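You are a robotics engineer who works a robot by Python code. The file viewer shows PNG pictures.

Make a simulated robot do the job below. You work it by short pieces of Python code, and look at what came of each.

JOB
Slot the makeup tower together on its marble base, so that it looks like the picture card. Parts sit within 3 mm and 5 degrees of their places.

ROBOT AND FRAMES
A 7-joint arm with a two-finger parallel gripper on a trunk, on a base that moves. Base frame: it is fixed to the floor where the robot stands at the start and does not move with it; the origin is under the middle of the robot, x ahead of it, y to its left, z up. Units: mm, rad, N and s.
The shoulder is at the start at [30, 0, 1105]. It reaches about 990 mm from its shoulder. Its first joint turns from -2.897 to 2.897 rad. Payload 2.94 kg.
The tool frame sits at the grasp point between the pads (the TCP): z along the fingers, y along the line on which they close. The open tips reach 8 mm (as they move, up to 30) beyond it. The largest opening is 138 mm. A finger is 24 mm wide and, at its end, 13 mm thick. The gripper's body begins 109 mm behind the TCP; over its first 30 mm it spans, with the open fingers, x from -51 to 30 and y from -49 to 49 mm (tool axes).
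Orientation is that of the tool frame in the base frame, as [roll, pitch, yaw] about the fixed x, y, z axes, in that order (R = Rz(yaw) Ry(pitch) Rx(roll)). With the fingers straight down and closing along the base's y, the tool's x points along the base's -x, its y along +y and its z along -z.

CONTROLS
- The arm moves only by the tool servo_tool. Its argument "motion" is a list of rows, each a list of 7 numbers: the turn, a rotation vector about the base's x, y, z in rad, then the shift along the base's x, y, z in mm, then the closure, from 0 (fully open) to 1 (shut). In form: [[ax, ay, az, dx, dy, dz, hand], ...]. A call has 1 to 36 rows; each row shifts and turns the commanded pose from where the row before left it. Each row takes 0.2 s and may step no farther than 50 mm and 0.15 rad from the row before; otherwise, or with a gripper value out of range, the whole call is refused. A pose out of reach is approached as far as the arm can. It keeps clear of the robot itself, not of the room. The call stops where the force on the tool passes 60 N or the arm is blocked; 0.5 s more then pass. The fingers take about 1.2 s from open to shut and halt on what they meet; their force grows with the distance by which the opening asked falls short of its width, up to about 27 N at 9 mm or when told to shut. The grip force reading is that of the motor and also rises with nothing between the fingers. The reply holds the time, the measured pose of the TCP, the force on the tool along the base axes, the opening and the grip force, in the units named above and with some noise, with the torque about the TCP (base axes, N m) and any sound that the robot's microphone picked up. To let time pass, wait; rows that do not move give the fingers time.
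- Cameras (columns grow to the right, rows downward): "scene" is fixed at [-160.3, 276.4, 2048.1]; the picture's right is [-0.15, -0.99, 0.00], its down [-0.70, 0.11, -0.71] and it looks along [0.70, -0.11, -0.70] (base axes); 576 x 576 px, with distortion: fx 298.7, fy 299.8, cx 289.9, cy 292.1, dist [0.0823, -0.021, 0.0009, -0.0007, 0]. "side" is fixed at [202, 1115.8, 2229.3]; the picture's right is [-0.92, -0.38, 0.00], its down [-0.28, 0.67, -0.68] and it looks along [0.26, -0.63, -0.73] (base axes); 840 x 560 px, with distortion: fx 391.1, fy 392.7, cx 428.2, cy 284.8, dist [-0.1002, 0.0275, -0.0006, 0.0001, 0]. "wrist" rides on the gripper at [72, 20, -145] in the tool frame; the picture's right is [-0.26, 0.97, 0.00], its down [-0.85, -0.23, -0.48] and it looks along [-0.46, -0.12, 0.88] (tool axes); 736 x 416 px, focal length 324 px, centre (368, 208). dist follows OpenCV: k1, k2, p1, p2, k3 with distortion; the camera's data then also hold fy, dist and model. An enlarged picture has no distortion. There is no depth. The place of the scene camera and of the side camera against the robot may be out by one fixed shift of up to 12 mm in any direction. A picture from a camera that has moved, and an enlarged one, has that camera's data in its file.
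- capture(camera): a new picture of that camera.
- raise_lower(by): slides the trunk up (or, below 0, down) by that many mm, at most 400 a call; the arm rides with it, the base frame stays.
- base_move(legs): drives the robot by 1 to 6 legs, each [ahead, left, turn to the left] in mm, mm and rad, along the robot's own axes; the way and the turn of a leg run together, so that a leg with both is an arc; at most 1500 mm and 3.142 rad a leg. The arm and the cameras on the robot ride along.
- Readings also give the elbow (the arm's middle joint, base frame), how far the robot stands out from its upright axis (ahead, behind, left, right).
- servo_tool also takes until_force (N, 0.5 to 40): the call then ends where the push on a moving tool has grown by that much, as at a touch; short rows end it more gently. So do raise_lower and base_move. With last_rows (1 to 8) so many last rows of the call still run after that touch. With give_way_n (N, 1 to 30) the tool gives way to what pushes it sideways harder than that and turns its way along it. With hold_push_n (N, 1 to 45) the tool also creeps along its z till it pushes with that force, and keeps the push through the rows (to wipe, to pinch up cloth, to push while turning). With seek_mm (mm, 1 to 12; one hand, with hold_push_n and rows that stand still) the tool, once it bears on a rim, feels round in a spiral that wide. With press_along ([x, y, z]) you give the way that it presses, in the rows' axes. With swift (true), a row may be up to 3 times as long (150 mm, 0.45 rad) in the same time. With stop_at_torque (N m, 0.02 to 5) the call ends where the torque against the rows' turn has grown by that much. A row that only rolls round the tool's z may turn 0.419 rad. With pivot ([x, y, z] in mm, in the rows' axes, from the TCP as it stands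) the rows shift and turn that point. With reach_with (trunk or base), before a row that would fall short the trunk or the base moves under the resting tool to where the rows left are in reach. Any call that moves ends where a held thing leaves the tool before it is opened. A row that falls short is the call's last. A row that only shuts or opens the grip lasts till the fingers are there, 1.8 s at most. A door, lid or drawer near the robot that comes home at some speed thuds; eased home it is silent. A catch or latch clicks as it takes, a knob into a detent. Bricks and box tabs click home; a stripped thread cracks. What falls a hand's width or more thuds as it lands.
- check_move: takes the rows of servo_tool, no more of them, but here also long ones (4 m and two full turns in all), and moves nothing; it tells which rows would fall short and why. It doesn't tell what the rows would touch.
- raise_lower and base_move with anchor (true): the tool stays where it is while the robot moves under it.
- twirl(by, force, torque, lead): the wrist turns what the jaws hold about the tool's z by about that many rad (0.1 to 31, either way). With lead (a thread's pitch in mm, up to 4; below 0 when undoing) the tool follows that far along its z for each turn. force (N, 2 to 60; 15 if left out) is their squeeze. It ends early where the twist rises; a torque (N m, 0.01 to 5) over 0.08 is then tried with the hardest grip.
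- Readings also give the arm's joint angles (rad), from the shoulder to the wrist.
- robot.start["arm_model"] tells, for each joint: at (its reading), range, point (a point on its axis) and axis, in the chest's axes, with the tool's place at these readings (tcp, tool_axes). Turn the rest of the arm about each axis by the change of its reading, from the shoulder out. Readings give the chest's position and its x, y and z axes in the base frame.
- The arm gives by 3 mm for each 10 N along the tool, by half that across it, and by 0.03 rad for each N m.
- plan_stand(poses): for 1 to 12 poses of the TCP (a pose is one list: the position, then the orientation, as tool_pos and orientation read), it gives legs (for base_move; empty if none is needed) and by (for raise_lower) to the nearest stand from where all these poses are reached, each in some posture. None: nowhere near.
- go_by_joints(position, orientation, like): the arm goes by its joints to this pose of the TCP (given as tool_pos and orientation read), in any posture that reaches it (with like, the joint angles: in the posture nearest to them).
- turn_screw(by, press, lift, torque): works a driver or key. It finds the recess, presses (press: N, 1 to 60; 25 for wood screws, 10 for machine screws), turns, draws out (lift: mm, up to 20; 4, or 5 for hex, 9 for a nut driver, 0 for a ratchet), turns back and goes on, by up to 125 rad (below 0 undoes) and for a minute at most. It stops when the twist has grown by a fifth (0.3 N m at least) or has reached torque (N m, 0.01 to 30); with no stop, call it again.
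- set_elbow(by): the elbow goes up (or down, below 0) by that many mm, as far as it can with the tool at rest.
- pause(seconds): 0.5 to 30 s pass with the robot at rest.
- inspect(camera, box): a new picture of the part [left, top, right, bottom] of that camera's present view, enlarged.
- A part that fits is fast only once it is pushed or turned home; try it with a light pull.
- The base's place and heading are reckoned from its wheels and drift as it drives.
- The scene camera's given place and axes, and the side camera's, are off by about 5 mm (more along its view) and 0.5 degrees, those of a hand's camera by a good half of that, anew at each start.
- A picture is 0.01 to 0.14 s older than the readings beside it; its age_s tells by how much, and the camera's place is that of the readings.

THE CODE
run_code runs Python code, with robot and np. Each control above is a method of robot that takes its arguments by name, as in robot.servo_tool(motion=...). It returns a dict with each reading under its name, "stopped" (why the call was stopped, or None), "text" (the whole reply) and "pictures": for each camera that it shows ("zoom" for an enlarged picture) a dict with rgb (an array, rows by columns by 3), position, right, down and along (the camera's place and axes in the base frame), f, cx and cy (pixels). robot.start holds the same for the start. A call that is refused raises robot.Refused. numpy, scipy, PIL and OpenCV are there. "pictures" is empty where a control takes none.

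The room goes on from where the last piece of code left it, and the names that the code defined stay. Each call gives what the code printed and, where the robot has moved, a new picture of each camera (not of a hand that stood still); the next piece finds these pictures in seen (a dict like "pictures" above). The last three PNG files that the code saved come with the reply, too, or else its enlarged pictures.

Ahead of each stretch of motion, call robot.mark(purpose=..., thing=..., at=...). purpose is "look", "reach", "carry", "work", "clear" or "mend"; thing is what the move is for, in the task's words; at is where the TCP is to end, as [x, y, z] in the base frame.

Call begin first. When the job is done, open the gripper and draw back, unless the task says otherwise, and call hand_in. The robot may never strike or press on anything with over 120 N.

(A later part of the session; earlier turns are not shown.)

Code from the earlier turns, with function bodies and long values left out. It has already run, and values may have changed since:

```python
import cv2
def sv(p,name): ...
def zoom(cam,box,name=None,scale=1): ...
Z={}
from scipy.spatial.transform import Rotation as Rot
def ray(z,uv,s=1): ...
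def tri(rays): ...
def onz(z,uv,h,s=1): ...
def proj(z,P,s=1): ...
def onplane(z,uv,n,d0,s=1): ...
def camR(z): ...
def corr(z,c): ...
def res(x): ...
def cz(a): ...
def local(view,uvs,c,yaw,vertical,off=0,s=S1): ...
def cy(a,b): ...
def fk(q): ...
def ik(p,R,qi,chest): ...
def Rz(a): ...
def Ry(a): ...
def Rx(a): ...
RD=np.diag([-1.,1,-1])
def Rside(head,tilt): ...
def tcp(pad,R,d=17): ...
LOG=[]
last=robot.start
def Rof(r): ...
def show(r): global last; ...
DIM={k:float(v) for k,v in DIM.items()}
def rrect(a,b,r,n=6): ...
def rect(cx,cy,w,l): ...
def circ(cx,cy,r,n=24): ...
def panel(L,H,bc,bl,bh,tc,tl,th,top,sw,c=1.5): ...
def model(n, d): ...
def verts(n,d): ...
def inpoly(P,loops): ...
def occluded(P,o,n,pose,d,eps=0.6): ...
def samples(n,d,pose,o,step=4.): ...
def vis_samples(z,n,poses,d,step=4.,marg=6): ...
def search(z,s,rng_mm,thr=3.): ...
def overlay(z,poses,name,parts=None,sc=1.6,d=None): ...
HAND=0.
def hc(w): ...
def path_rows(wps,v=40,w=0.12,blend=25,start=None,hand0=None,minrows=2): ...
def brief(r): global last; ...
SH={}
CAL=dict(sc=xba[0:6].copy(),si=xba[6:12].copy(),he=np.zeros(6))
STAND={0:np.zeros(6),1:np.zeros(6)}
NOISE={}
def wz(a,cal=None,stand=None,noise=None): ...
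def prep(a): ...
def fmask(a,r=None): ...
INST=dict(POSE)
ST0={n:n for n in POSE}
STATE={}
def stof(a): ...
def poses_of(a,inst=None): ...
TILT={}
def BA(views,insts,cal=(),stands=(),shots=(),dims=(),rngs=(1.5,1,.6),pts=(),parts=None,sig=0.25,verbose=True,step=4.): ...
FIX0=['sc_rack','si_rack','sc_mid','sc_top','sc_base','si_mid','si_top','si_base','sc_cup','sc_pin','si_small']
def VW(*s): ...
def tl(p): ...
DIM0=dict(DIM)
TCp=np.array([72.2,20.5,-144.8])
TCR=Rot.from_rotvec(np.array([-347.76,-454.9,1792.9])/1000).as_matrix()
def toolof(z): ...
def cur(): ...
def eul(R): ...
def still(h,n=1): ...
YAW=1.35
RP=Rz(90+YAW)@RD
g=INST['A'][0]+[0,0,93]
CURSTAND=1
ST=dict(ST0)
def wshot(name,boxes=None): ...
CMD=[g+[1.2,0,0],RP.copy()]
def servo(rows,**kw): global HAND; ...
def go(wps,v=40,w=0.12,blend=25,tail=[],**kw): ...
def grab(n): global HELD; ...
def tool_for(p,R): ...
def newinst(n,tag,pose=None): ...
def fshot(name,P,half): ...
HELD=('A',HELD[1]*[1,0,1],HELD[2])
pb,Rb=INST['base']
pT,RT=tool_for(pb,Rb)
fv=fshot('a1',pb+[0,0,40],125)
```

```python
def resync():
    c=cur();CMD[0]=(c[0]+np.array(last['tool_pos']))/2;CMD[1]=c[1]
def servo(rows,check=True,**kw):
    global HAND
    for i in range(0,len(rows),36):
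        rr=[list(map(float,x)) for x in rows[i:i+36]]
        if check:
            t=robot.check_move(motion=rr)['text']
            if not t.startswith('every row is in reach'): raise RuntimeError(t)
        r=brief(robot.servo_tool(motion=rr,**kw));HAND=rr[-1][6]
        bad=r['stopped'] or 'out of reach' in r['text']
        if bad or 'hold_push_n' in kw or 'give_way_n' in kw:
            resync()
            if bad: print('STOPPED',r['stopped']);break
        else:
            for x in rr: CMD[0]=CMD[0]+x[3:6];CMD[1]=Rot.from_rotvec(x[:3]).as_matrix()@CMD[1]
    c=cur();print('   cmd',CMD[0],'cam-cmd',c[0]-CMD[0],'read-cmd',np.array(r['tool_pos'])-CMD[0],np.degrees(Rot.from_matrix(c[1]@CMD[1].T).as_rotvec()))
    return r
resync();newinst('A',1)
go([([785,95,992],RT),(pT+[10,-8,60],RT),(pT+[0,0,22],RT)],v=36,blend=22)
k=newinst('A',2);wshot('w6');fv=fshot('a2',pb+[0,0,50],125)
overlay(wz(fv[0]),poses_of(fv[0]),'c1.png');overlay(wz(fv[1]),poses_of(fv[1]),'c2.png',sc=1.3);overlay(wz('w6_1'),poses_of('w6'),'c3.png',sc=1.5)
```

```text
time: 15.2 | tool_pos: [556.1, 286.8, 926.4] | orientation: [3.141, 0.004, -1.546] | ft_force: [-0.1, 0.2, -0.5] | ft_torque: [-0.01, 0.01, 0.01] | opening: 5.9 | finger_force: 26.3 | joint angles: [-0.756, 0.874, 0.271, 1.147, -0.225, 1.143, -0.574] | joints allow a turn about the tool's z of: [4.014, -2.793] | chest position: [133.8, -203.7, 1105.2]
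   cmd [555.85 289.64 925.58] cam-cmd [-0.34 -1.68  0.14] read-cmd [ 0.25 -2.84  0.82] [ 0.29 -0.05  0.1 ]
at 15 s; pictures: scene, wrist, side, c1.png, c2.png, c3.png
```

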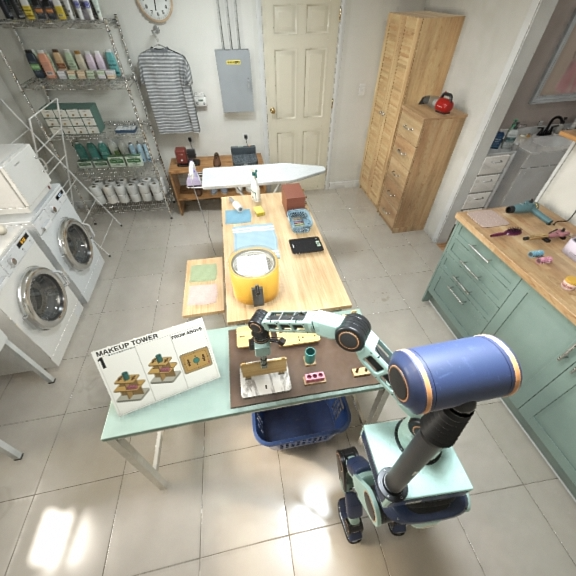

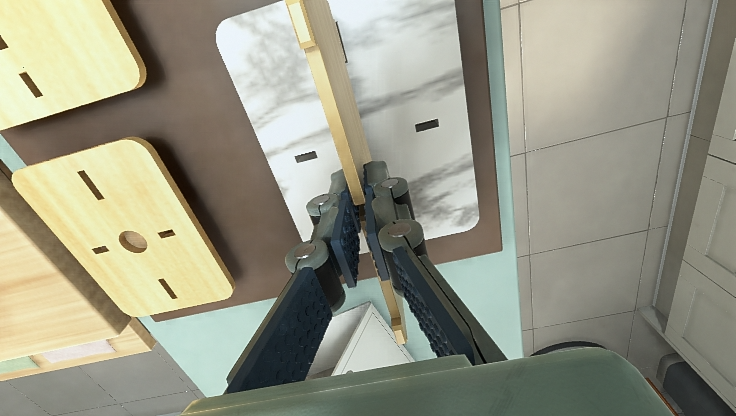

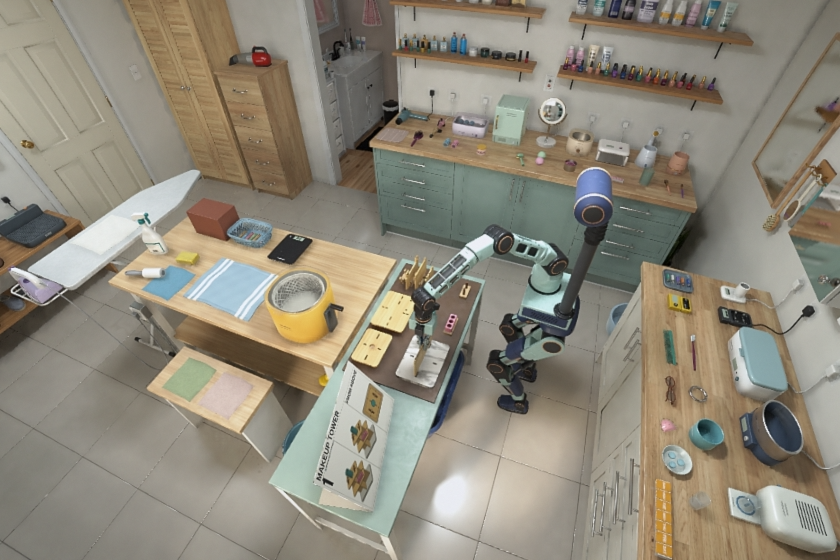

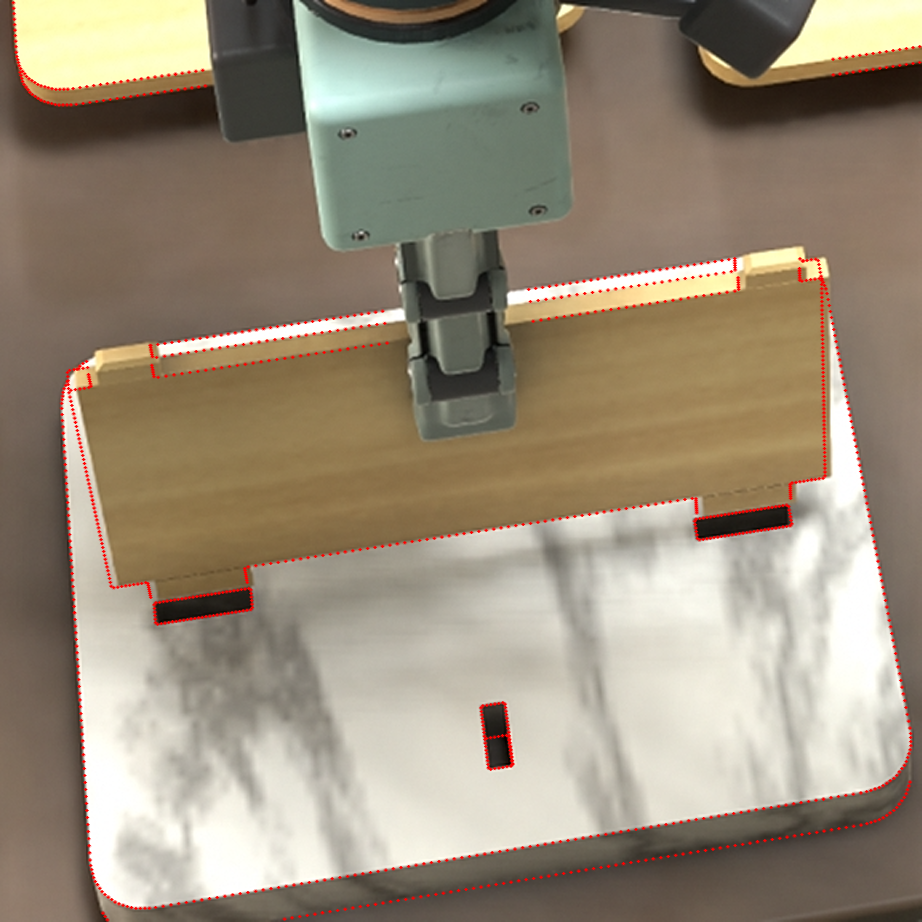

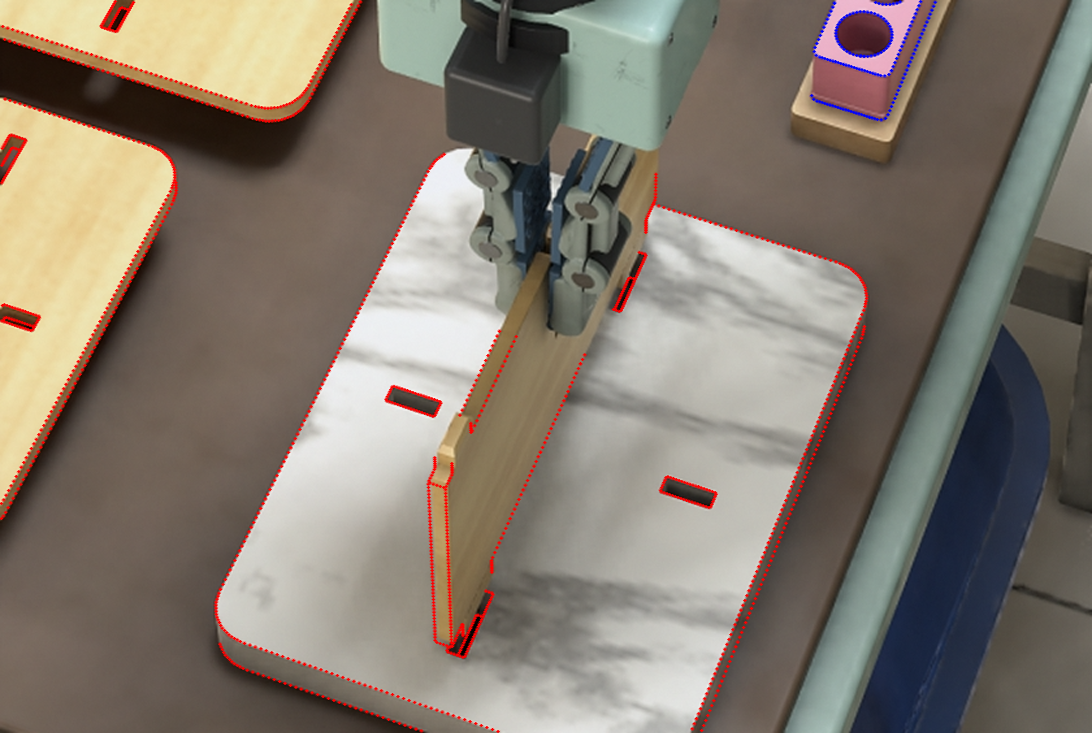

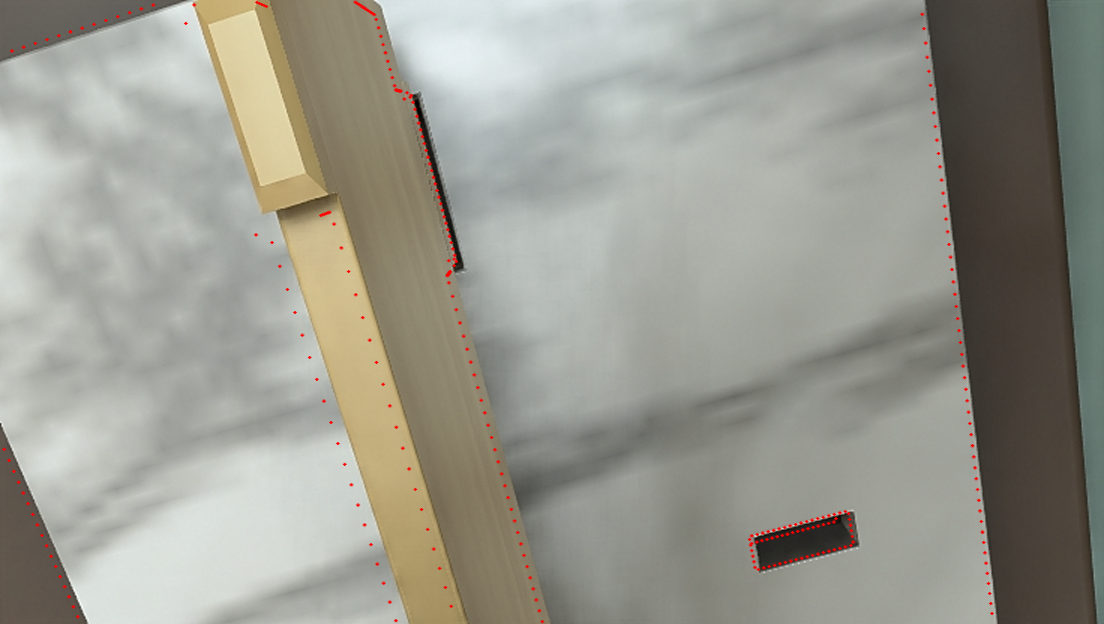

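```python
def BA(views,insts,cal=(),stands=(),shots=(),dims=(),rngs=(1.5,1,.6),pts=(),parts=None,sig=0.25,verbose=True,step=4.):
    blocks=[('i',k,6) for k in insts]+[('c',k,6) for k in cal]+[('s',k,6) for k in stands]+[('n',k,6) for k in shots]+[('d',k,1) for k in dims]
    for k in shots: NOISE.setdefault(k,np.zeros(6))
    def get(t,k): return {'i':INST,'c':CAL,'s':STAND,'n':NOISE,'d':DIM}[t]
    def add(t,k,dx):
        D=get(t,k)
        D[k]=(D[k][0]+dx[:3],Rot.from_rotvec(dx[3:]).as_matrix()@D[k][1]) if t=='i' else D[k]+(dx[0] if t=='d' else dx)
    def prior(t,k):
        v=get(t,k)[k]
        if t=='i': return np.r_[v[1][:2,2]/TILT.get(k,0.0003 if k in('base','mid','top') else 0.03)]
        if t=='c': return v/([2,2,3.5,.003,.003,.003] if k=='he' else [15,15,15,.012,.012,.012])
        if t=='s': return v/[10,10,.7,.001,.001,.01]
        if t=='n': return v/[.6,.6,.6,.001,.001,.001]
        return np.array([(v-DIM0[k])/(0.01 if k in('b1','m1','m3','b2') else .5)])
    for rng in rngs:
        G=[]
        for a in (views if rng else []):
            prep(a);z=wz(a);ps=poses_of(a)
            for n in ps:
                if parts and n not in parts: continue
                s=vis_samples(z,n,ps,DIM,step)
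                if s is None: continue
                s=search(z,s,rng)
                if len(s['I']): G.append((a,n,stof(a)[n],s))
        for n,p,a,uv in pts: G.append((a,n,stof(a)[n],(np.array(p,float),np.array(uv,float))))
        def gres(g,zc,vc):
            a,n,k,s=g
            if a not in zc: zc[a]=wz(a)
            if isinstance(s,tuple): return (proj(zc[a],INST[k][1]@s[0]+INST[k][0])-s[1])/1.0
            if n not in vc: vc[n]=verts(n,DIM)
            W=vc[n]@INST[k][1].T+INST[k][0];P=W[s['I']]*(1-s['T'][:,None])+W[s['J']]*s['T'][:,None]
            return ((proj(zc[a],P)-s['pt'])*s['nr']).sum(1)*s['mmpx']/(sig*(1.6 if a[0]=='s' else 1)*max(1,rng))
        for it in range(3):
            zc={};vc={};R0=[gres(g,zc,vc) for g in G];off=np.r_[0,np.cumsum([len(r) for r in R0])];r0=np.concatenate(R0)
            wt=np.concatenate([np.ones(2) if isinstance(g[3],tuple) else .5*np.minimum(1,g[3]['g']/12)**.5/np.sqrt(1+r**2) for g,r in zip(G,R0)])
            N=sum(b[2] for b in blocks);J=np.zeros((len(r0),N));H=np.zeros((N,N));bb=np.zeros(N);c=0
            for t,k,m in blocks:
                dep=[i for i,g in enumerate(G) if (t=='i' and g[2]==k) or (t=='c' and (g[0][:2]==k or(k=='he' and g[0][0]=='w'))) or (t=='s' and g[0][0]=='w' and SH[g[0].split('_')[0]]['stand']==k) or (t=='n' and g[0].split('_')[0]==k) or t=='d']
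                p0=prior(t,k);Jp=np.zeros((len(p0),m))
                for j in range(m):
                    h=1e-3 if j<3 else 1e-5;dx=np.zeros(m);dx[j]=h;old=get(t,k)[k];add(t,k,dx)
                    z2=zc if t in 'id' else {};v2={} if t=='d' else vc
                    for i in dep: J[off[i]:off[i+1],c+j]=(gres(G[i],z2,v2)-R0[i])/h
                    Jp[:,j]=(prior(t,k)-p0)/h;get(t,k)[k]=old
                    H[c+j,c+j]+=(0.1 if j<3 else 300) if (rng and t=='i') else (1e-4 if j<3 else 1)
                H[c:c+m,c:c+m]+=Jp.T@Jp;bb[c:c+m]+=Jp.T@p0;c+=m
            Jw=J*wt[:,None];H+=Jw.T@Jw;bb+=Jw.T@(r0*wt);dx=-np.linalg.solve(H,bb);c=0
            for t,k,m in blocks: add(t,k,dx[c:c+m]);c+=m
    if verbose: print('rng',rng,'n',len(r0),'median res',round(float(np.median(abs(r0))),2))
    sd=np.sqrt(np.diag(np.linalg.inv(H)));c=0
    for t,k,m in blocks:
        v=get(t,k)[k];e=sd[c:c+m];c+=m
        if not verbose: continue
        if t=='i':
            rr=[r for g,r in zip(G,R0) if g[2]==k];rr=np.concatenate(rr) if rr else np.zeros(1)
            print(k,v[0],eul(v[1]),'+-',e[:3],np.degrees(e[3:]),'n',len(rr),'med',round(float(np.median(abs(rr))),2))
        elif t=='d': print(k,round(v,2),end='; ')
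        else: print(t,k,v[:3],np.degrees(v[3:]),'+-',e[:3],np.degrees(e[3:]))
    return G
def rel(k,target):
    p,R=INST[k];dp=target[0]-p;dr=Rot.from_matrix(target[1]@R.T).as_rotvec();print('to go',dp,np.degrees(dr));return dp,dr
_=BA(VW('w5'),['A#1'],shots=['w5'],rngs=(2.5,1.5,1,.6))
_=BA(VW('w6')+fv,['A#2'],shots=['w6'],rngs=(2.5,1.5,1,.6))
ALLW=['w0','w1','w2','w3','w4','w5','w6']
_=BA(FIX0+fv+VW(*ALLW),list(INST),cal=['sc','si','he'],stands=[0],shots=ALLW,rngs=(.8,.6))
rel('A#2',INST['base'])
```

```text
rng 0.6 n 1344 median res 0.18
A#1 [826.67   7.29 892.63] [-0.22  0.53  1.23] +- [0.25 0.19 2.24] [0.15 0.15 0.18] n 64 med 0.08
n w5 [-0.21 -0.26 -0.08] [-0.06 -0.01  0.02] +- [0.09 0.1  0.11] [0.01 0.01 0.01]
rng 0.6 n 2100 median res 0.21
A#2 [555.81 287.97 832.91] [0.13 0.05 1.35] +- [0.1  0.11 0.23] [0.09 0.07 0.05] n 373 med 0.25
n w6 [-1.11  0.12 -0.85] [ 0.02 -0.01  0.02] +- [0.13 0.15 0.09] [0.03 0.02 0.01]
rng 0.6 n 15507 median res 0.2
base [555.82 289.71 810.32] [ 0.   -0.    1.33] +- [0.6  0.48 0.93] [0.01 0.02 0.07] n 2951 med 0.19
mid [775.17 104.78 830.51] [-0.01 -0.    1.33] +- [0.49 0.58 0.92] [0.01 0.02 0.07] n 3007 med 0.16
top [780.06 324.99 830.43] [ 0.01 -0.    1.35] +- [0.63 0.58 0.93] [0.02 0.02 0.07] n 1820 med 0.19
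A [ 835.6  -128.99  808.82] [-0.01  0.03  1.34] +- [0.46 0.62 0.93] [0.06 0.04 0.07] n 1141 med 0.2
B [ 745.55 -131.06  808.94] [-0.02  0.01  1.35] +- [0.46 0.56 0.93] [0.05 0.04 0.07] n 1191 med 0.3
C [ 700.6  -132.17  808.85] [-0.04  0.01  1.35] +- [0.46 0.53 0.93] [0.06 0.05 0.08] n 1202 med 0.34
D [ 790.63 -130.11  808.89] [-0.03 -0.02  1.31] +- [0.46 0.59 0.93] [0.06 0.05 0.07] n 1102 med 0.26
lip [510.96  68.54 834.48] [-0.01  0.04  1.32] +- [0.47 0.47 0.92] [0.06 0.11 0.09] n 1272 med 0.15
cup [610.9   70.89 876.57] [ 0.02 -0.05 -0.69] +- [0.47 0.49 0.92] [0.07 0.07 1.98] n 1171 med 0.2
pinL [ 515.59 -129.52  852.63] [0.01 0.   0.79] +- [0.47 0.49 3.16] [0.36 0.35 3.15] n 115 med 0.28
pinR [ 516.57 -173.56  852.78] [ 0.1  -0.01  1.1 ] +- [0.49 0.49 3.16] [0.38 0.38 3.29] n 98 med 0.34
A#1 [826.55   7.11 892.38] [-0.21  0.54  1.22] +- [0.52 0.64 2.29] [0.15 0.15 0.19] n 64 med 0.08
A#2 [555.72 287.95 832.57] [0.13 0.07 1.33] +- [0.61 0.49 0.95] [0.09 0.07 0.09] n 373 med 0.24
c sc [-4.67 -1.38  5.44] [-0.12 -0.19 -0.15] +- [1.15 1.1  0.78] [0.03 0.05 0.05]
c si [-1.61 -2.65 -9.89] [-0.03  0.35 -0.02] +- [1.66 1.19 0.81] [0.03 0.05 0.05]
c he [ 1.42 -1.87 -3.22] [ 0.07  0.21 -0.17] +- [0.46 0.67 0.89] [0.03 0.04 0.06]
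s 0 [ 5.14 -5.15 -0.05] [-0.01  0.05 -0.14] +- [0.94 1.   0.51] [0.04 0.05 0.07]
n w0 [-0.01  0.    0.04] [ 0.04 -0.02 -0.01] +- [0.6  0.58 0.51] [0.05 0.05 0.05]
n w1 [-0.11  0.03 -0.09] [-0.01  0.01 -0.03] +- [0.52 0.51 0.45] [0.04 0.04 0.04]
n w2 [0.63 0.01 0.51] [ 0.   -0.03  0.05] +- [0.32 0.3  0.27] [0.03 0.03 0.02]
n w3 [ 0.6  -0.2  -0.08] [-0.02  0.03 -0.05] +- [0.31 0.3  0.27] [0.03 0.03 0.03]
n w4 [-0.91  0.08 -0.06] [ 0.05  0.06 -0.02] +- [0.31 0.3  0.27] [0.03 0.03 0.03]
n w5 [ 0.41 -0.33  0.16] [-0.07 -0.02  0.02] +- [0.29 0.29 0.28] [0.03 0.03 0.03]
n w6 [-0.49  0.24 -0.58] [ 0.02 -0.01  0.02] +- [0.4  0.41 0.33] [0.04 0.03 0.03]
to go [  0.09   1.76 -22.26] [-0.12 -0.08 -0.  ]
at 15 s; pictures: none, as the robot has not moved
```

```python
def lower(dp,dr,first,extra,stepmm=2.,force=8,pivot=None):
    # correction about the part's origin, done while sinking 'first' mm, then straight down
    k=ST[HELD[0]];o=INST[k][0];sh=np.array([dp[0],dp[1],0])+np.cross(dr,CMD[0]-o)
    rows=[list(np.r_[dr*f,sh*f+[0,0,-first*g],HAND]) for f,g in((.6,.4),(.4,.6))]
    rest=-dp[2]-first+extra;n=int(np.ceil(rest/stepmm))
    rows+=[[0,0,0,0,0,-rest/n,HAND]]*n
    print('seat z',CMD[0][2]+sh[2]+dp[2])
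    return servo(rows,until_force=force)
dp,dr=rel('A#2',INST['base'])
lower(dp,dr,7,3)
```

```text
to go [  0.09   1.76 -22.26] [-0.12 -0.08 -0.  ]
seat z 903.3208536632611
time: 17.8 | tool_pos: [554.8, 289.9, 903.7] | orientation: [-3.14, 0.004, -1.546] | ft_force: [0.0, -1.9, 5.6] | ft_torque: [-0.16, 0.05, 0.04] | opening: 5.9 | finger_force: 26.3 | joint angles: [-0.761, 0.908, 0.265, 1.152, -0.232, 1.107, -0.567] | joints allow a turn about the tool's z of: [4.014, -2.793] | chest position: [133.4, -204.1, 1105.3]
   cmd [555.82 291.6  900.32] cam-cmd [ 0.35 -1.55  3.91] read-cmd [-1.02 -1.7   3.38] [ 0.34 -0.01  0.05]
at 18 s; pictures: scene, wrist, side
```

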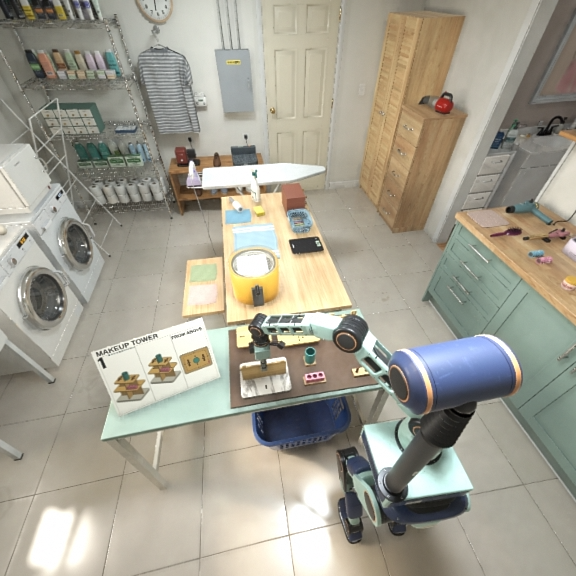

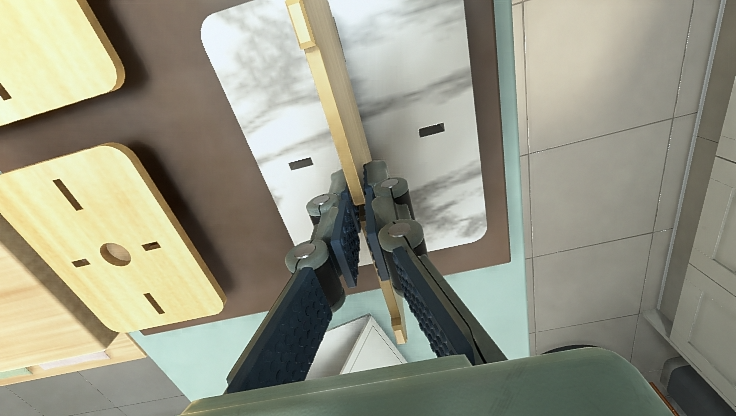

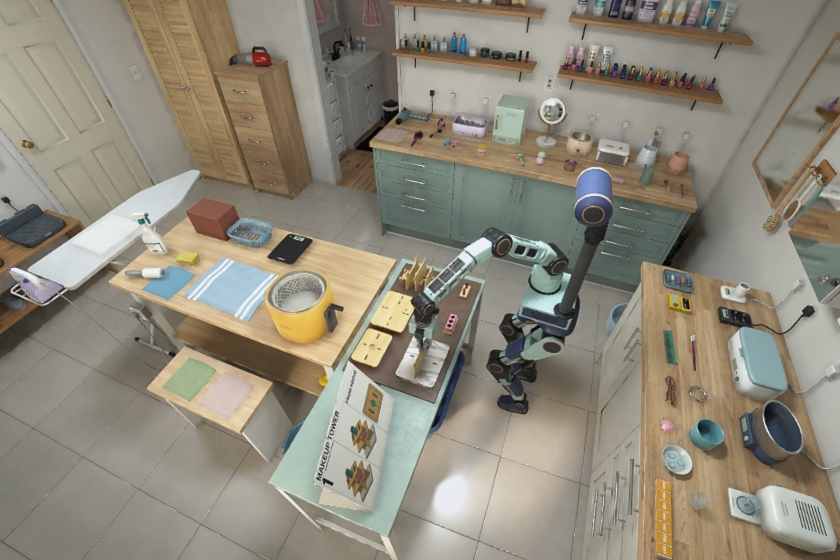

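```python
robot.mark(purpose='work',thing='long lower panel',at=list(CMD[0]))
servo([[0,0,0,0,0,-1.8,1]]*2+still(1,2))
k=newinst('A',3,INST['base']);wshot('w7');fv=fshot('a3',pb+[0,0,50],125)
_=BA(VW('w7')+fv,[k],shots=['w7'],rngs=(2,1,.6));rel(k,INST['base'])
sv(Z[fv[0]],'c1.png');sv(Z[fv[1]],'c2.png')
```

```text
time: 18.7 | tool_pos: [554.8, 289.9, 903.6] | orientation: [-3.139, 0.005, -1.547] | ft_force: [-1.1, -1.0, 11.3] | mean force: [-0.17, -1.73, 10.57] | ft_torque: [-0.1, 0.05, 0.0] | opening: 5.9 | finger_force: 26.8 | joint angles: [-0.763, 0.909, 0.265, 1.15, -0.232, 1.105, -0.567] | joints allow a turn about the tool's z of: [4.014, -2.793] | chest position: [132.8, -204.2, 1106.2]
   cmd [555.82 291.6  896.72] cam-cmd [ 0.32 -1.56  7.48] read-cmd [-1.02 -1.7   6.88] [ 0.38 -0.07  0.04]
rng 0.6 n 1980 median res 0.17
A#3 [555.82 289.97 810.68] [-0.01  0.13  1.32] +- [0.1  0.15 0.24] [0.11 0.07 0.05] n 344 med 0.24
n w7 [ 0.01 -0.09 -0.26] [-0.05 -0.01  0.01] +- [0.13 0.14 0.08] [0.03 0.02 0.01]
to go [-0.01 -0.27 -0.37] [ 0.02 -0.13  0.01]
at 19 s; pictures: scene, wrist, side, c1.png, c2.png
```

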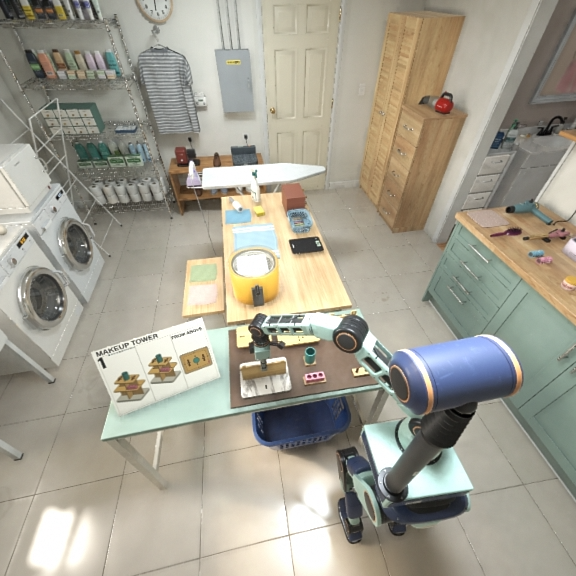

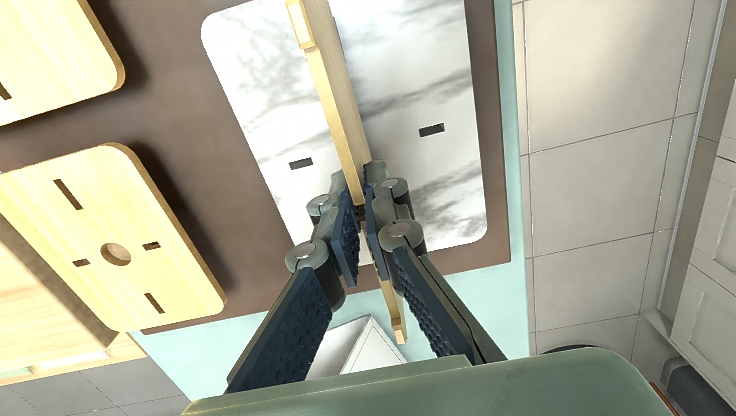

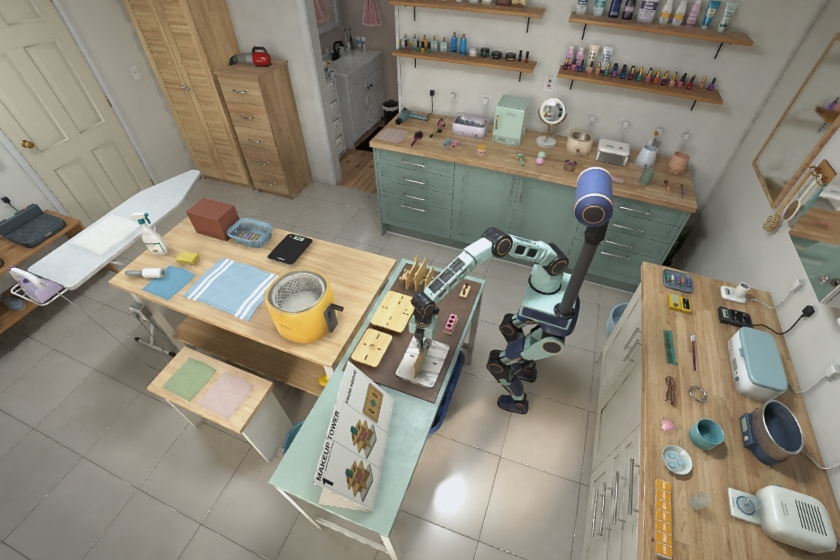

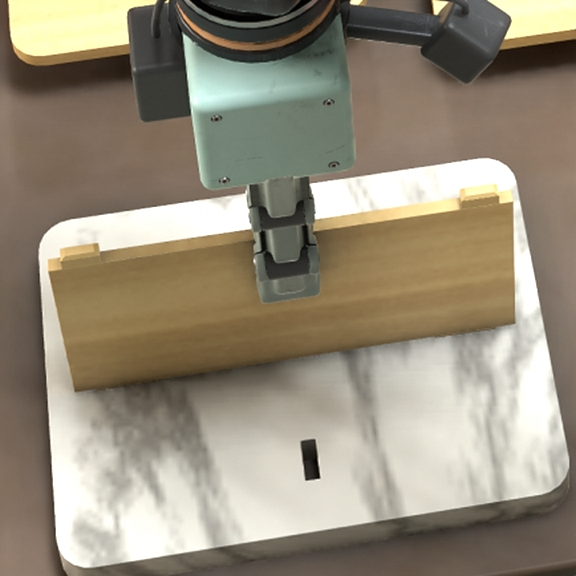

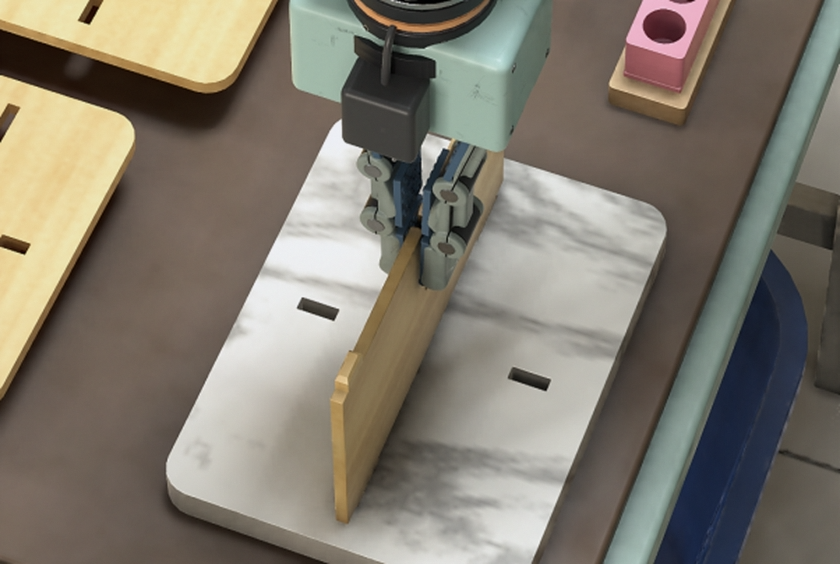

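```python
servo([[0,0,0,0,0,-3,1]]*2)
servo([[0,0,0,0,-.2,5,1]]*2+[[0,0,0,0,0,3,1]]*2+still(1,2))
```

```text
time: 19.3 | tool_pos: [555.2, 289.9, 903.6] | orientation: [-3.135, 0.004, -1.549] | ft_force: [-0.6, -1.3, 20.8] | ft_torque: [-0.09, 0.07, -0.03] | opening: 5.9 | finger_force: 26.6 | joint angles: [-0.764, 0.913, 0.264, 1.147, -0.234, 1.105, -0.565] | joints allow a turn about the tool's z of: [4.014, -2.793] | chest position: [133.8, -204.8, 1105.1]
   cmd [555.82 291.6  890.72] cam-cmd [ 0.79 -1.59 14.44] read-cmd [-0.62 -1.7  12.88] [ 0.37 -0.27 -0.01]
time: 20.6 | tool_pos: [555.8, 288.2, 907.8] | orientation: [-3.137, -0.002, -1.546] | ft_force: [-0.5, 0.1, -1.6] | mean force: [0.08, 0.22, -0.97] | ft_torque: [0.03, -0.04, -0.02] | opening: 5.9 | finger_force: 26.1 | joint angles: [-0.764, 0.904, 0.264, 1.145, -0.234, 1.121, -0.567] | joints allow a turn about the tool's z of: [4.014, -2.793] | chest position: [134.1, -203.6, 1105.4]
   cmd [555.82 291.2  906.72] cam-cmd [ 0.08 -2.57  2.28] read-cmd [-0.02 -3.    1.08] [-0.03 -0.1   0.05]
at 21 s; pictures: scene, wrist, side
```

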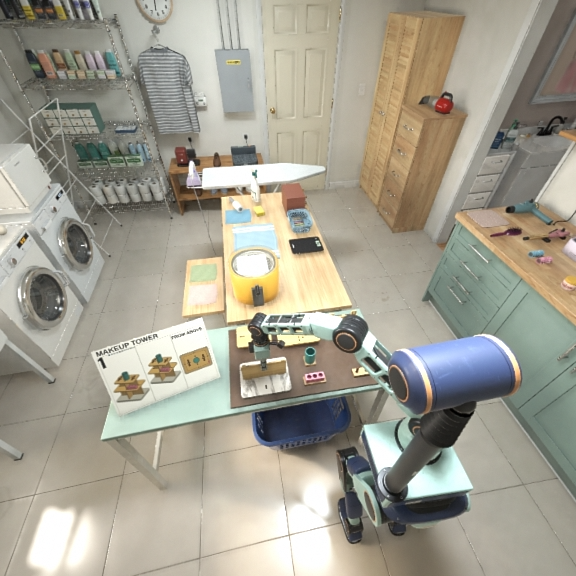

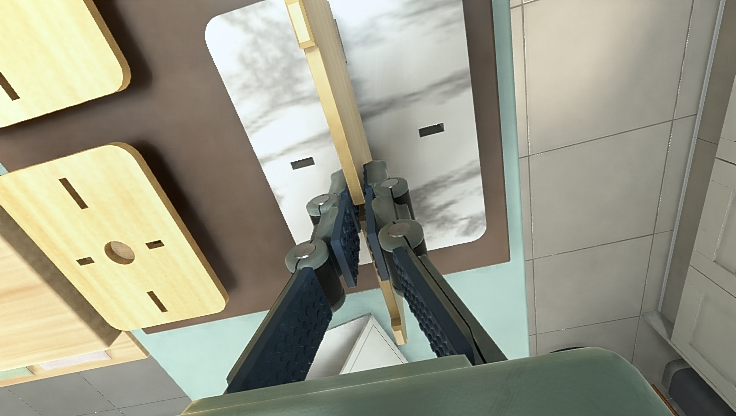

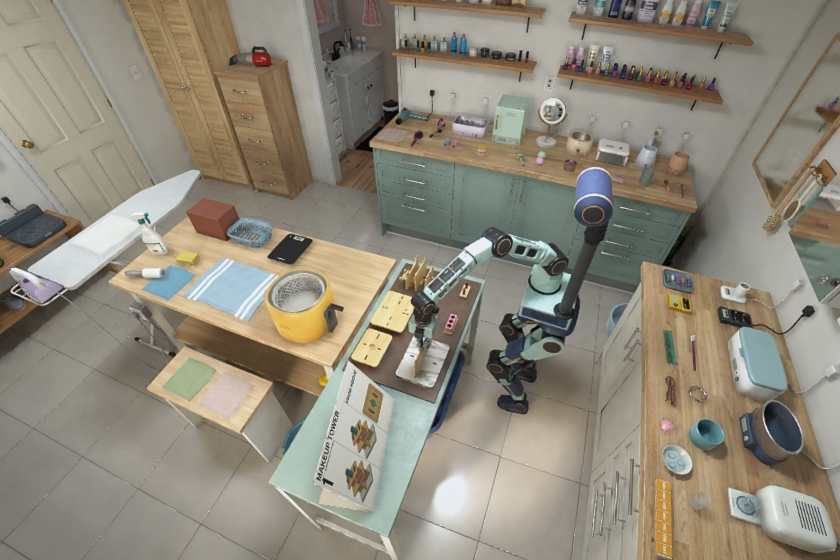

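```python
servo([[0,0,0,0,0,-3,1]]*4)
print(last['tool_pos'])
assert abs(last['tool_pos'][2]-903.6)<1.5
robot.mark(purpose='clear',thing='long lower panel',at=list(CMD[0]+[0,0,80]))
servo([[0,0,0,0,0,7,1]]+still(hc(28)))
newinst('A','f',INST['base']);TILT['A#f']=.03
resync()
g=INST['B'][0]+[0,0,93]
robot.mark(purpose='reach',thing='short lower panel',at=list(g))
go([(CMD[0]+[0,0,80],RP),(g+[0,0,80],RP),(g,RP)],v=38,blend=20)
wshot('w8',[[240,0,496,144],[240,125,496,269],[480,0,736,144],[0,0,256,144]])
_=BA(VW('w8'),[],shots=['w8'],rngs=(2,1,.6))
def truetool(s):
    z=wz(SH[s]['views'][0]);zn=dict(position=TCp,right=TCR[:,0],down=TCR[:,1],along=TCR[:,2]);zc=corr(zn,CAL['he'])
    R=camR(z)@camR(zc).T;return z['position']-R@zc['position'],R
print(truetool('w8')[0]-g,eul(truetool('w8')[1]))
for s_,k_ in(('w6','A#2'),('w7','A#3')):
    p,R=truetool(s_);print(R.T@(INST[k_][0]+INST[k_][1]@[0,0,80]-p),eul(R.T@INST[k_][1]))
sv(Z['w8_1'],'c1.png')
```

```text
time: 21.7 | tool_pos: [555.8, 288.4, 905.2] | orientation: [-3.136, -0.002, -1.546] | ft_force: [-1.0, -1.7, 14.4] | ft_torque: [-0.11, 0.02, 0.01] | opening: 5.9 | finger_force: 26.0 | joint angles: [-0.766, 0.913, 0.262, 1.143, -0.236, 1.114, -0.564] | joints allow a turn about the tool's z of: [4.014, -2.793] | chest position: [133.5, -205.4, 1105.9]
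   cmd [555.82 291.2  894.72] cam-cmd [ 0.26 -0.89  9.39] read-cmd [-0.02 -2.8  10.48] [ 0.05 -0.14 -0.01]
[555.8, 288.4, 905.2]
Traceback (most recent call last):
  File "code28", line 4, in <module>
    assert abs(last['tool_pos'][2]-903.6)<1.5
           ^^^^^^^^^^^^^^^^^^^^^^^^^^^^^^^^^^
AssertionError
at 22 s; pictures: scene, wrist, side
```

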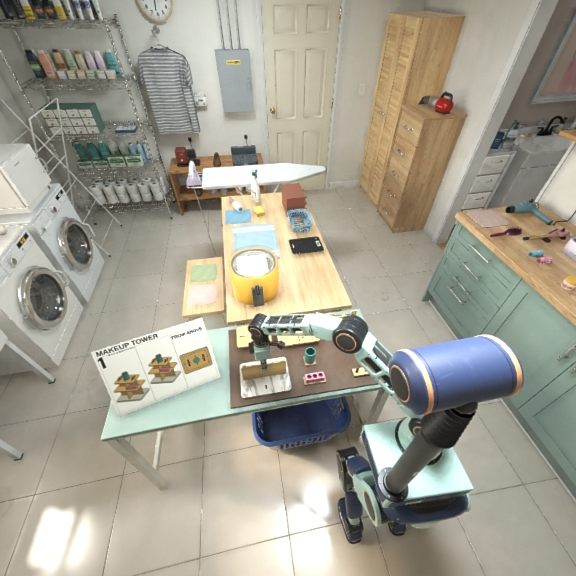

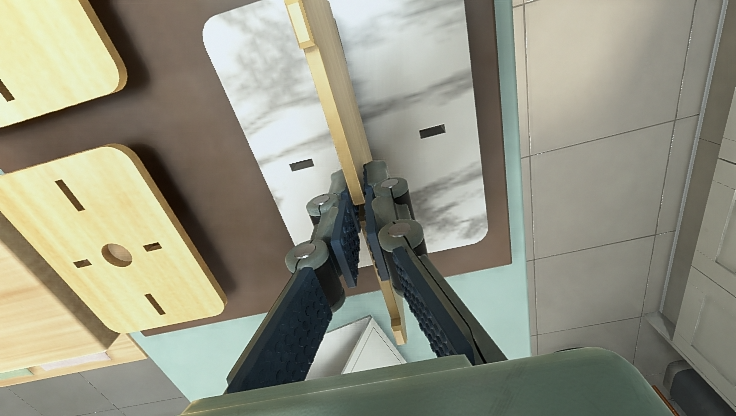

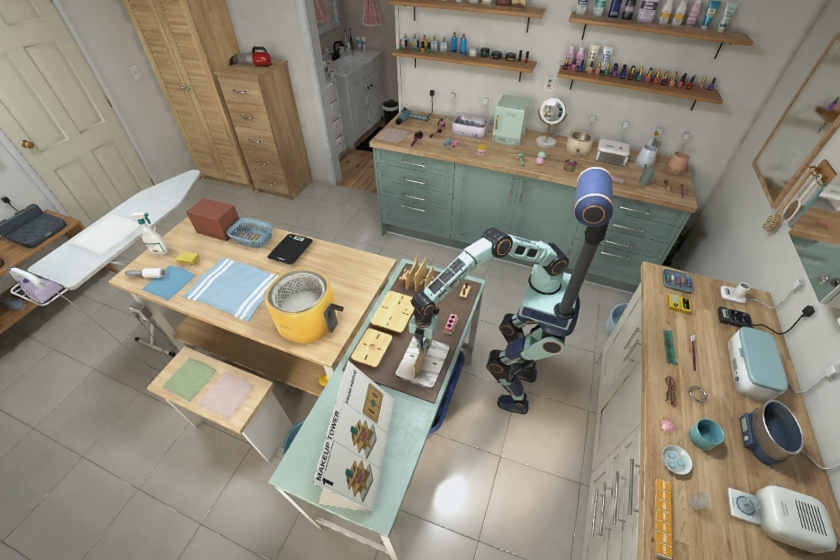

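```python
CMD[0]=CMD[0]+[0,-1.8,.6];CMD[1]=Rx(.12)@CMD[1]
robot.mark(purpose='clear',thing='long lower panel',at=list(CMD[0]+[0,0,88]))
servo([[0,0,0,0,0,7,1]]+still(hc(28)))
newinst('A','f',INST['base']);TILT['A#f']=.03
g=INST['B'][0]+[0,0,93]
robot.mark(purpose='reach',thing='short lower panel',at=list(g))
go([(CMD[0]+[0,0,80],RP),(g+[0,0,80],RP),(g,RP)],v=38,blend=20)
wshot('w8',[[240,0,496,144],[240,125,496,269],[480,0,736,144],[0,0,256,144]])
_=BA(VW('w8'),[],shots=['w8'],rngs=(2,1,.6))
def truetool(s):
    z=wz(SH[s]['views'][0]);zn=dict(position=TCp,right=TCR[:,0],down=TCR[:,1],along=TCR[:,2]);zc=corr(zn,CAL['he'])
    R=camR(z)@camR(zc).T;return z['position']-R@zc['position'],R
print(truetool('w8')[0]-g,eul(truetool('w8')[1]))
for s_,k_ in(('w6','A#2'),('w7','A#3')):
    p,R=truetool(s_);print(R.T@(INST[k_][0]+INST[k_][1]@[0,0,80]-p),eul(R.T@INST[k_][1]))
sv(Z['w8_1'],'c1.png')
```

```text
time: 22.4 | tool_pos: [555.0, 288.3, 902.3] | orientation: [-3.136, -0.002, -1.546] | ft_force: [-0.3, -0.9, -0.9] | ft_torque: [0.01, 0.03, 0.01] | opening: 27.9 | finger_force: 0.1 | joint angles: [-0.766, 0.906, 0.262, 1.157, -0.237, 1.105, -0.562] | joints allow a turn about the tool's z of: [4.014, -2.793] | chest position: [133.8, -204.1, 1105.9]
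   cmd [555.82 289.4  902.32] cam-cmd [-0.01 -0.62  1.37] read-cmd [-0.82 -1.1  -0.02] [-0.16 -0.13  0.02]
time: 26.8 | tool_pos: [745.2, -129.6, 901.3] | orientation: [-3.136, -0.002, -1.546] | ft_force: [-0.1, -0.5, 0.6] | ft_torque: [0.02, 0.05, -0.01] | opening: 27.9 | finger_force: 0.2 | joint angles: [0.007, 0.777, 0.218, 1.396, -0.187, 0.983, -1.346] | joints allow a turn about the tool's z of: [5.061, -2.094] | chest position: [133.8, -204.1, 1106.1]
   cmd [ 745.55 -131.06  901.94] cam-cmd [-0.1   1.43  0.14] read-cmd [-0.35  1.46 -0.64] [-0.11 -0.35 -0.06]
rng 0.6 n 488 median res 0.34
n w8 [ 0.64 -0.52 -0.44] [-0.    0.08 -0.04] +- [0.14 0.17 0.18] [0.04 0.04 0.03]
[-1.11  1.01  0.28] [-179.7    -0.1   -88.64]
[ 0.02  0.19 13.75] [179.84  -0.17 -89.93]
[ 0.03  0.18 13.77] [179.68  -0.34 -89.96]
at 27 s; pictures: scene, wrist, side, c1.png
```

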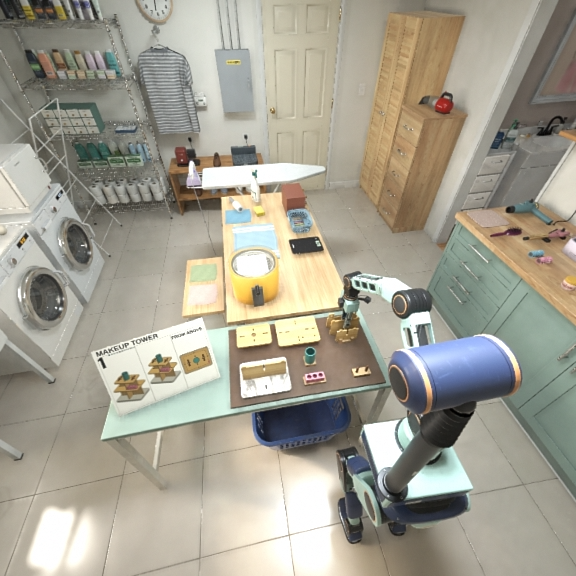

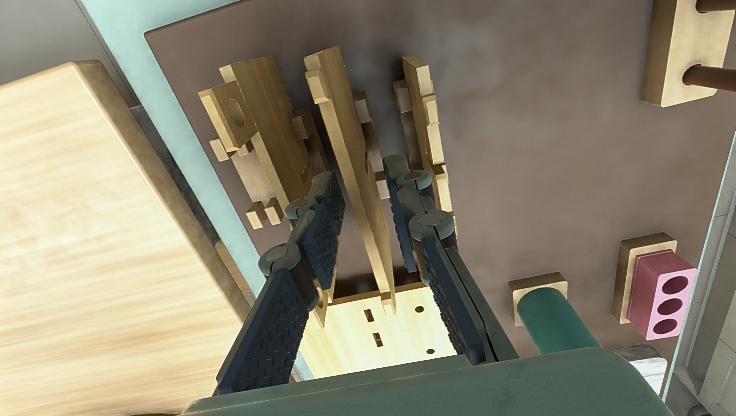

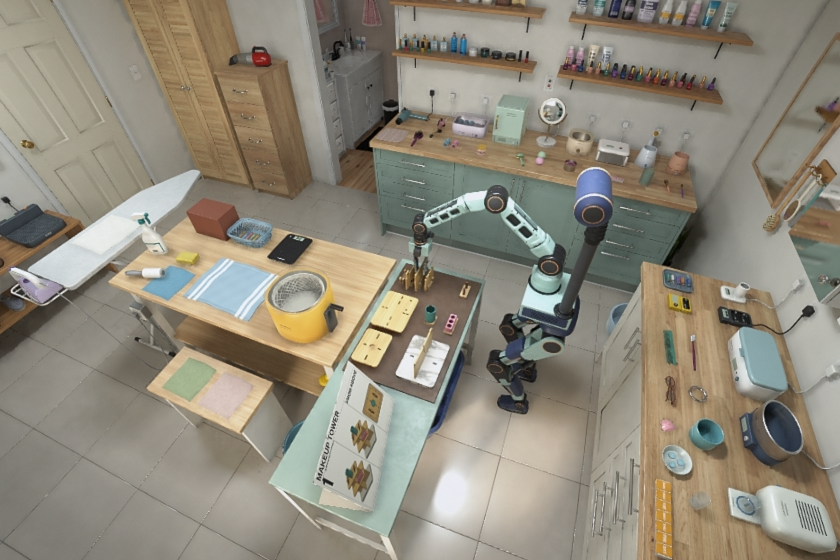

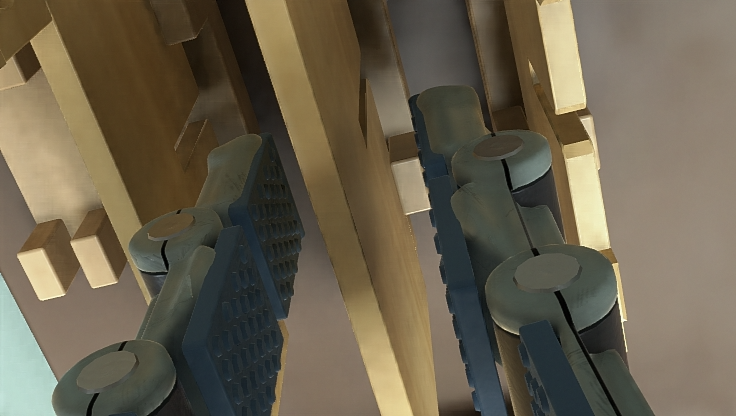

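```python
servo([[0,0,0,1.0,-.8,0,hc(19)],[0,0,0,0,0,0,1.]])
CMD[0]=g.copy();CMD[1]=Ry(-.25)@CMD[1]
HELD=('B',np.array([0,0,93.6]),RP.T@INST['B'][1])
pb,Rb=INST['base'];TB=(pb,Rb@Rz(-90));pT,RT=tool_for(*TB);print(pT)
robot.mark(purpose='carry',thing='short lower panel',at=list(pT))
go([(g+[0,0,128],RP),(pT+[20,-50,135],Rz(6)@RT),(pT+[0,0,112],RT)],v=36,blend=20)
k=newinst('B',1);wshot('w9');fv=fshot('b1',pb+[0,0,100],135)
_=BA(VW('w9')+fv,[k,'A#f'],shots=['w9'],rngs=(3,2,1,.6));rel(k,TB)
def ov(fv,w):
    overlay(wz(fv[0]),poses_of(fv[0]),'c1.png');overlay(wz(fv[1]),poses_of(fv[1]),'c2.png',sc=1.3);overlay(wz(w),poses_of(w),'c3.png',sc=1.5)
ov(fv,'w9_1')
```

```text
time: 27.6 | tool_pos: [746.3, -131.5, 902.5] | orientation: [-3.136, -0.002, -1.546] | ft_force: [-0.2, -0.2, 0.9] | ft_torque: [0.01, 0.01, 0.02] | opening: 5.8 | finger_force: 26.4 | joint angles: [0.01, 0.782, 0.218, 1.388, -0.187, 0.988, -1.349] | joints allow a turn about the tool's z of: [5.061, -2.094] | chest position: [133.8, -204.1, 1106.1]
   cmd [ 746.55 -131.86  901.94] cam-cmd [-0.31 -0.56  0.24] read-cmd [-0.25  0.36  0.56] [-0.15 -0.21  0.  ]
[555.78 289.72 903.92]
time: 32.1 | tool_pos: [554.9, 289.7, 1015.7] | orientation: [3.135, 0.005, -3.118] | ft_force: [-0.6, -0.5, -0.7] | ft_torque: [-0.01, 0.0, -0.03] | opening: 5.8 | finger_force: 26.9 | joint angles: [-0.887, 0.782, 0.037, 1.026, -0.026, 1.326, 0.89] | joints allow a turn about the tool's z of: [2.269, -4.189] | chest position: [133.8, -204.2, 1106.1]
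   cmd [ 555.78  289.72 1015.92] cam-cmd [-2.64 -1.22  0.71] read-cmd [-0.88 -0.02 -0.22] [ 0.38 -0.17 -0.02]
rng 0.6 n 3894 median res 0.27
B#1 [555.07 290.4  922.62] [  0.16   1.05 -88.57] +- [0.09 0.09 0.23] [0.07 0.08 0.08] n 442 med 0.35
A#f [555.68 289.23 810.5 ] [-0.05  0.01  1.33] +- [0.08 0.11 0.18] [0.09 0.05 0.04] n 593 med 0.3
n w9 [0.25 0.56 0.82] [-0.01  0.06 -0.1 ] +- [0.09 0.1  0.05] [0.01 0.01 0.01]
to go [   0.75   -0.7  -112.31] [-1.06  0.14 -0.1 ]
at 32 s; pictures: scene, wrist, side, c1.png, c2.png, c3.png
```

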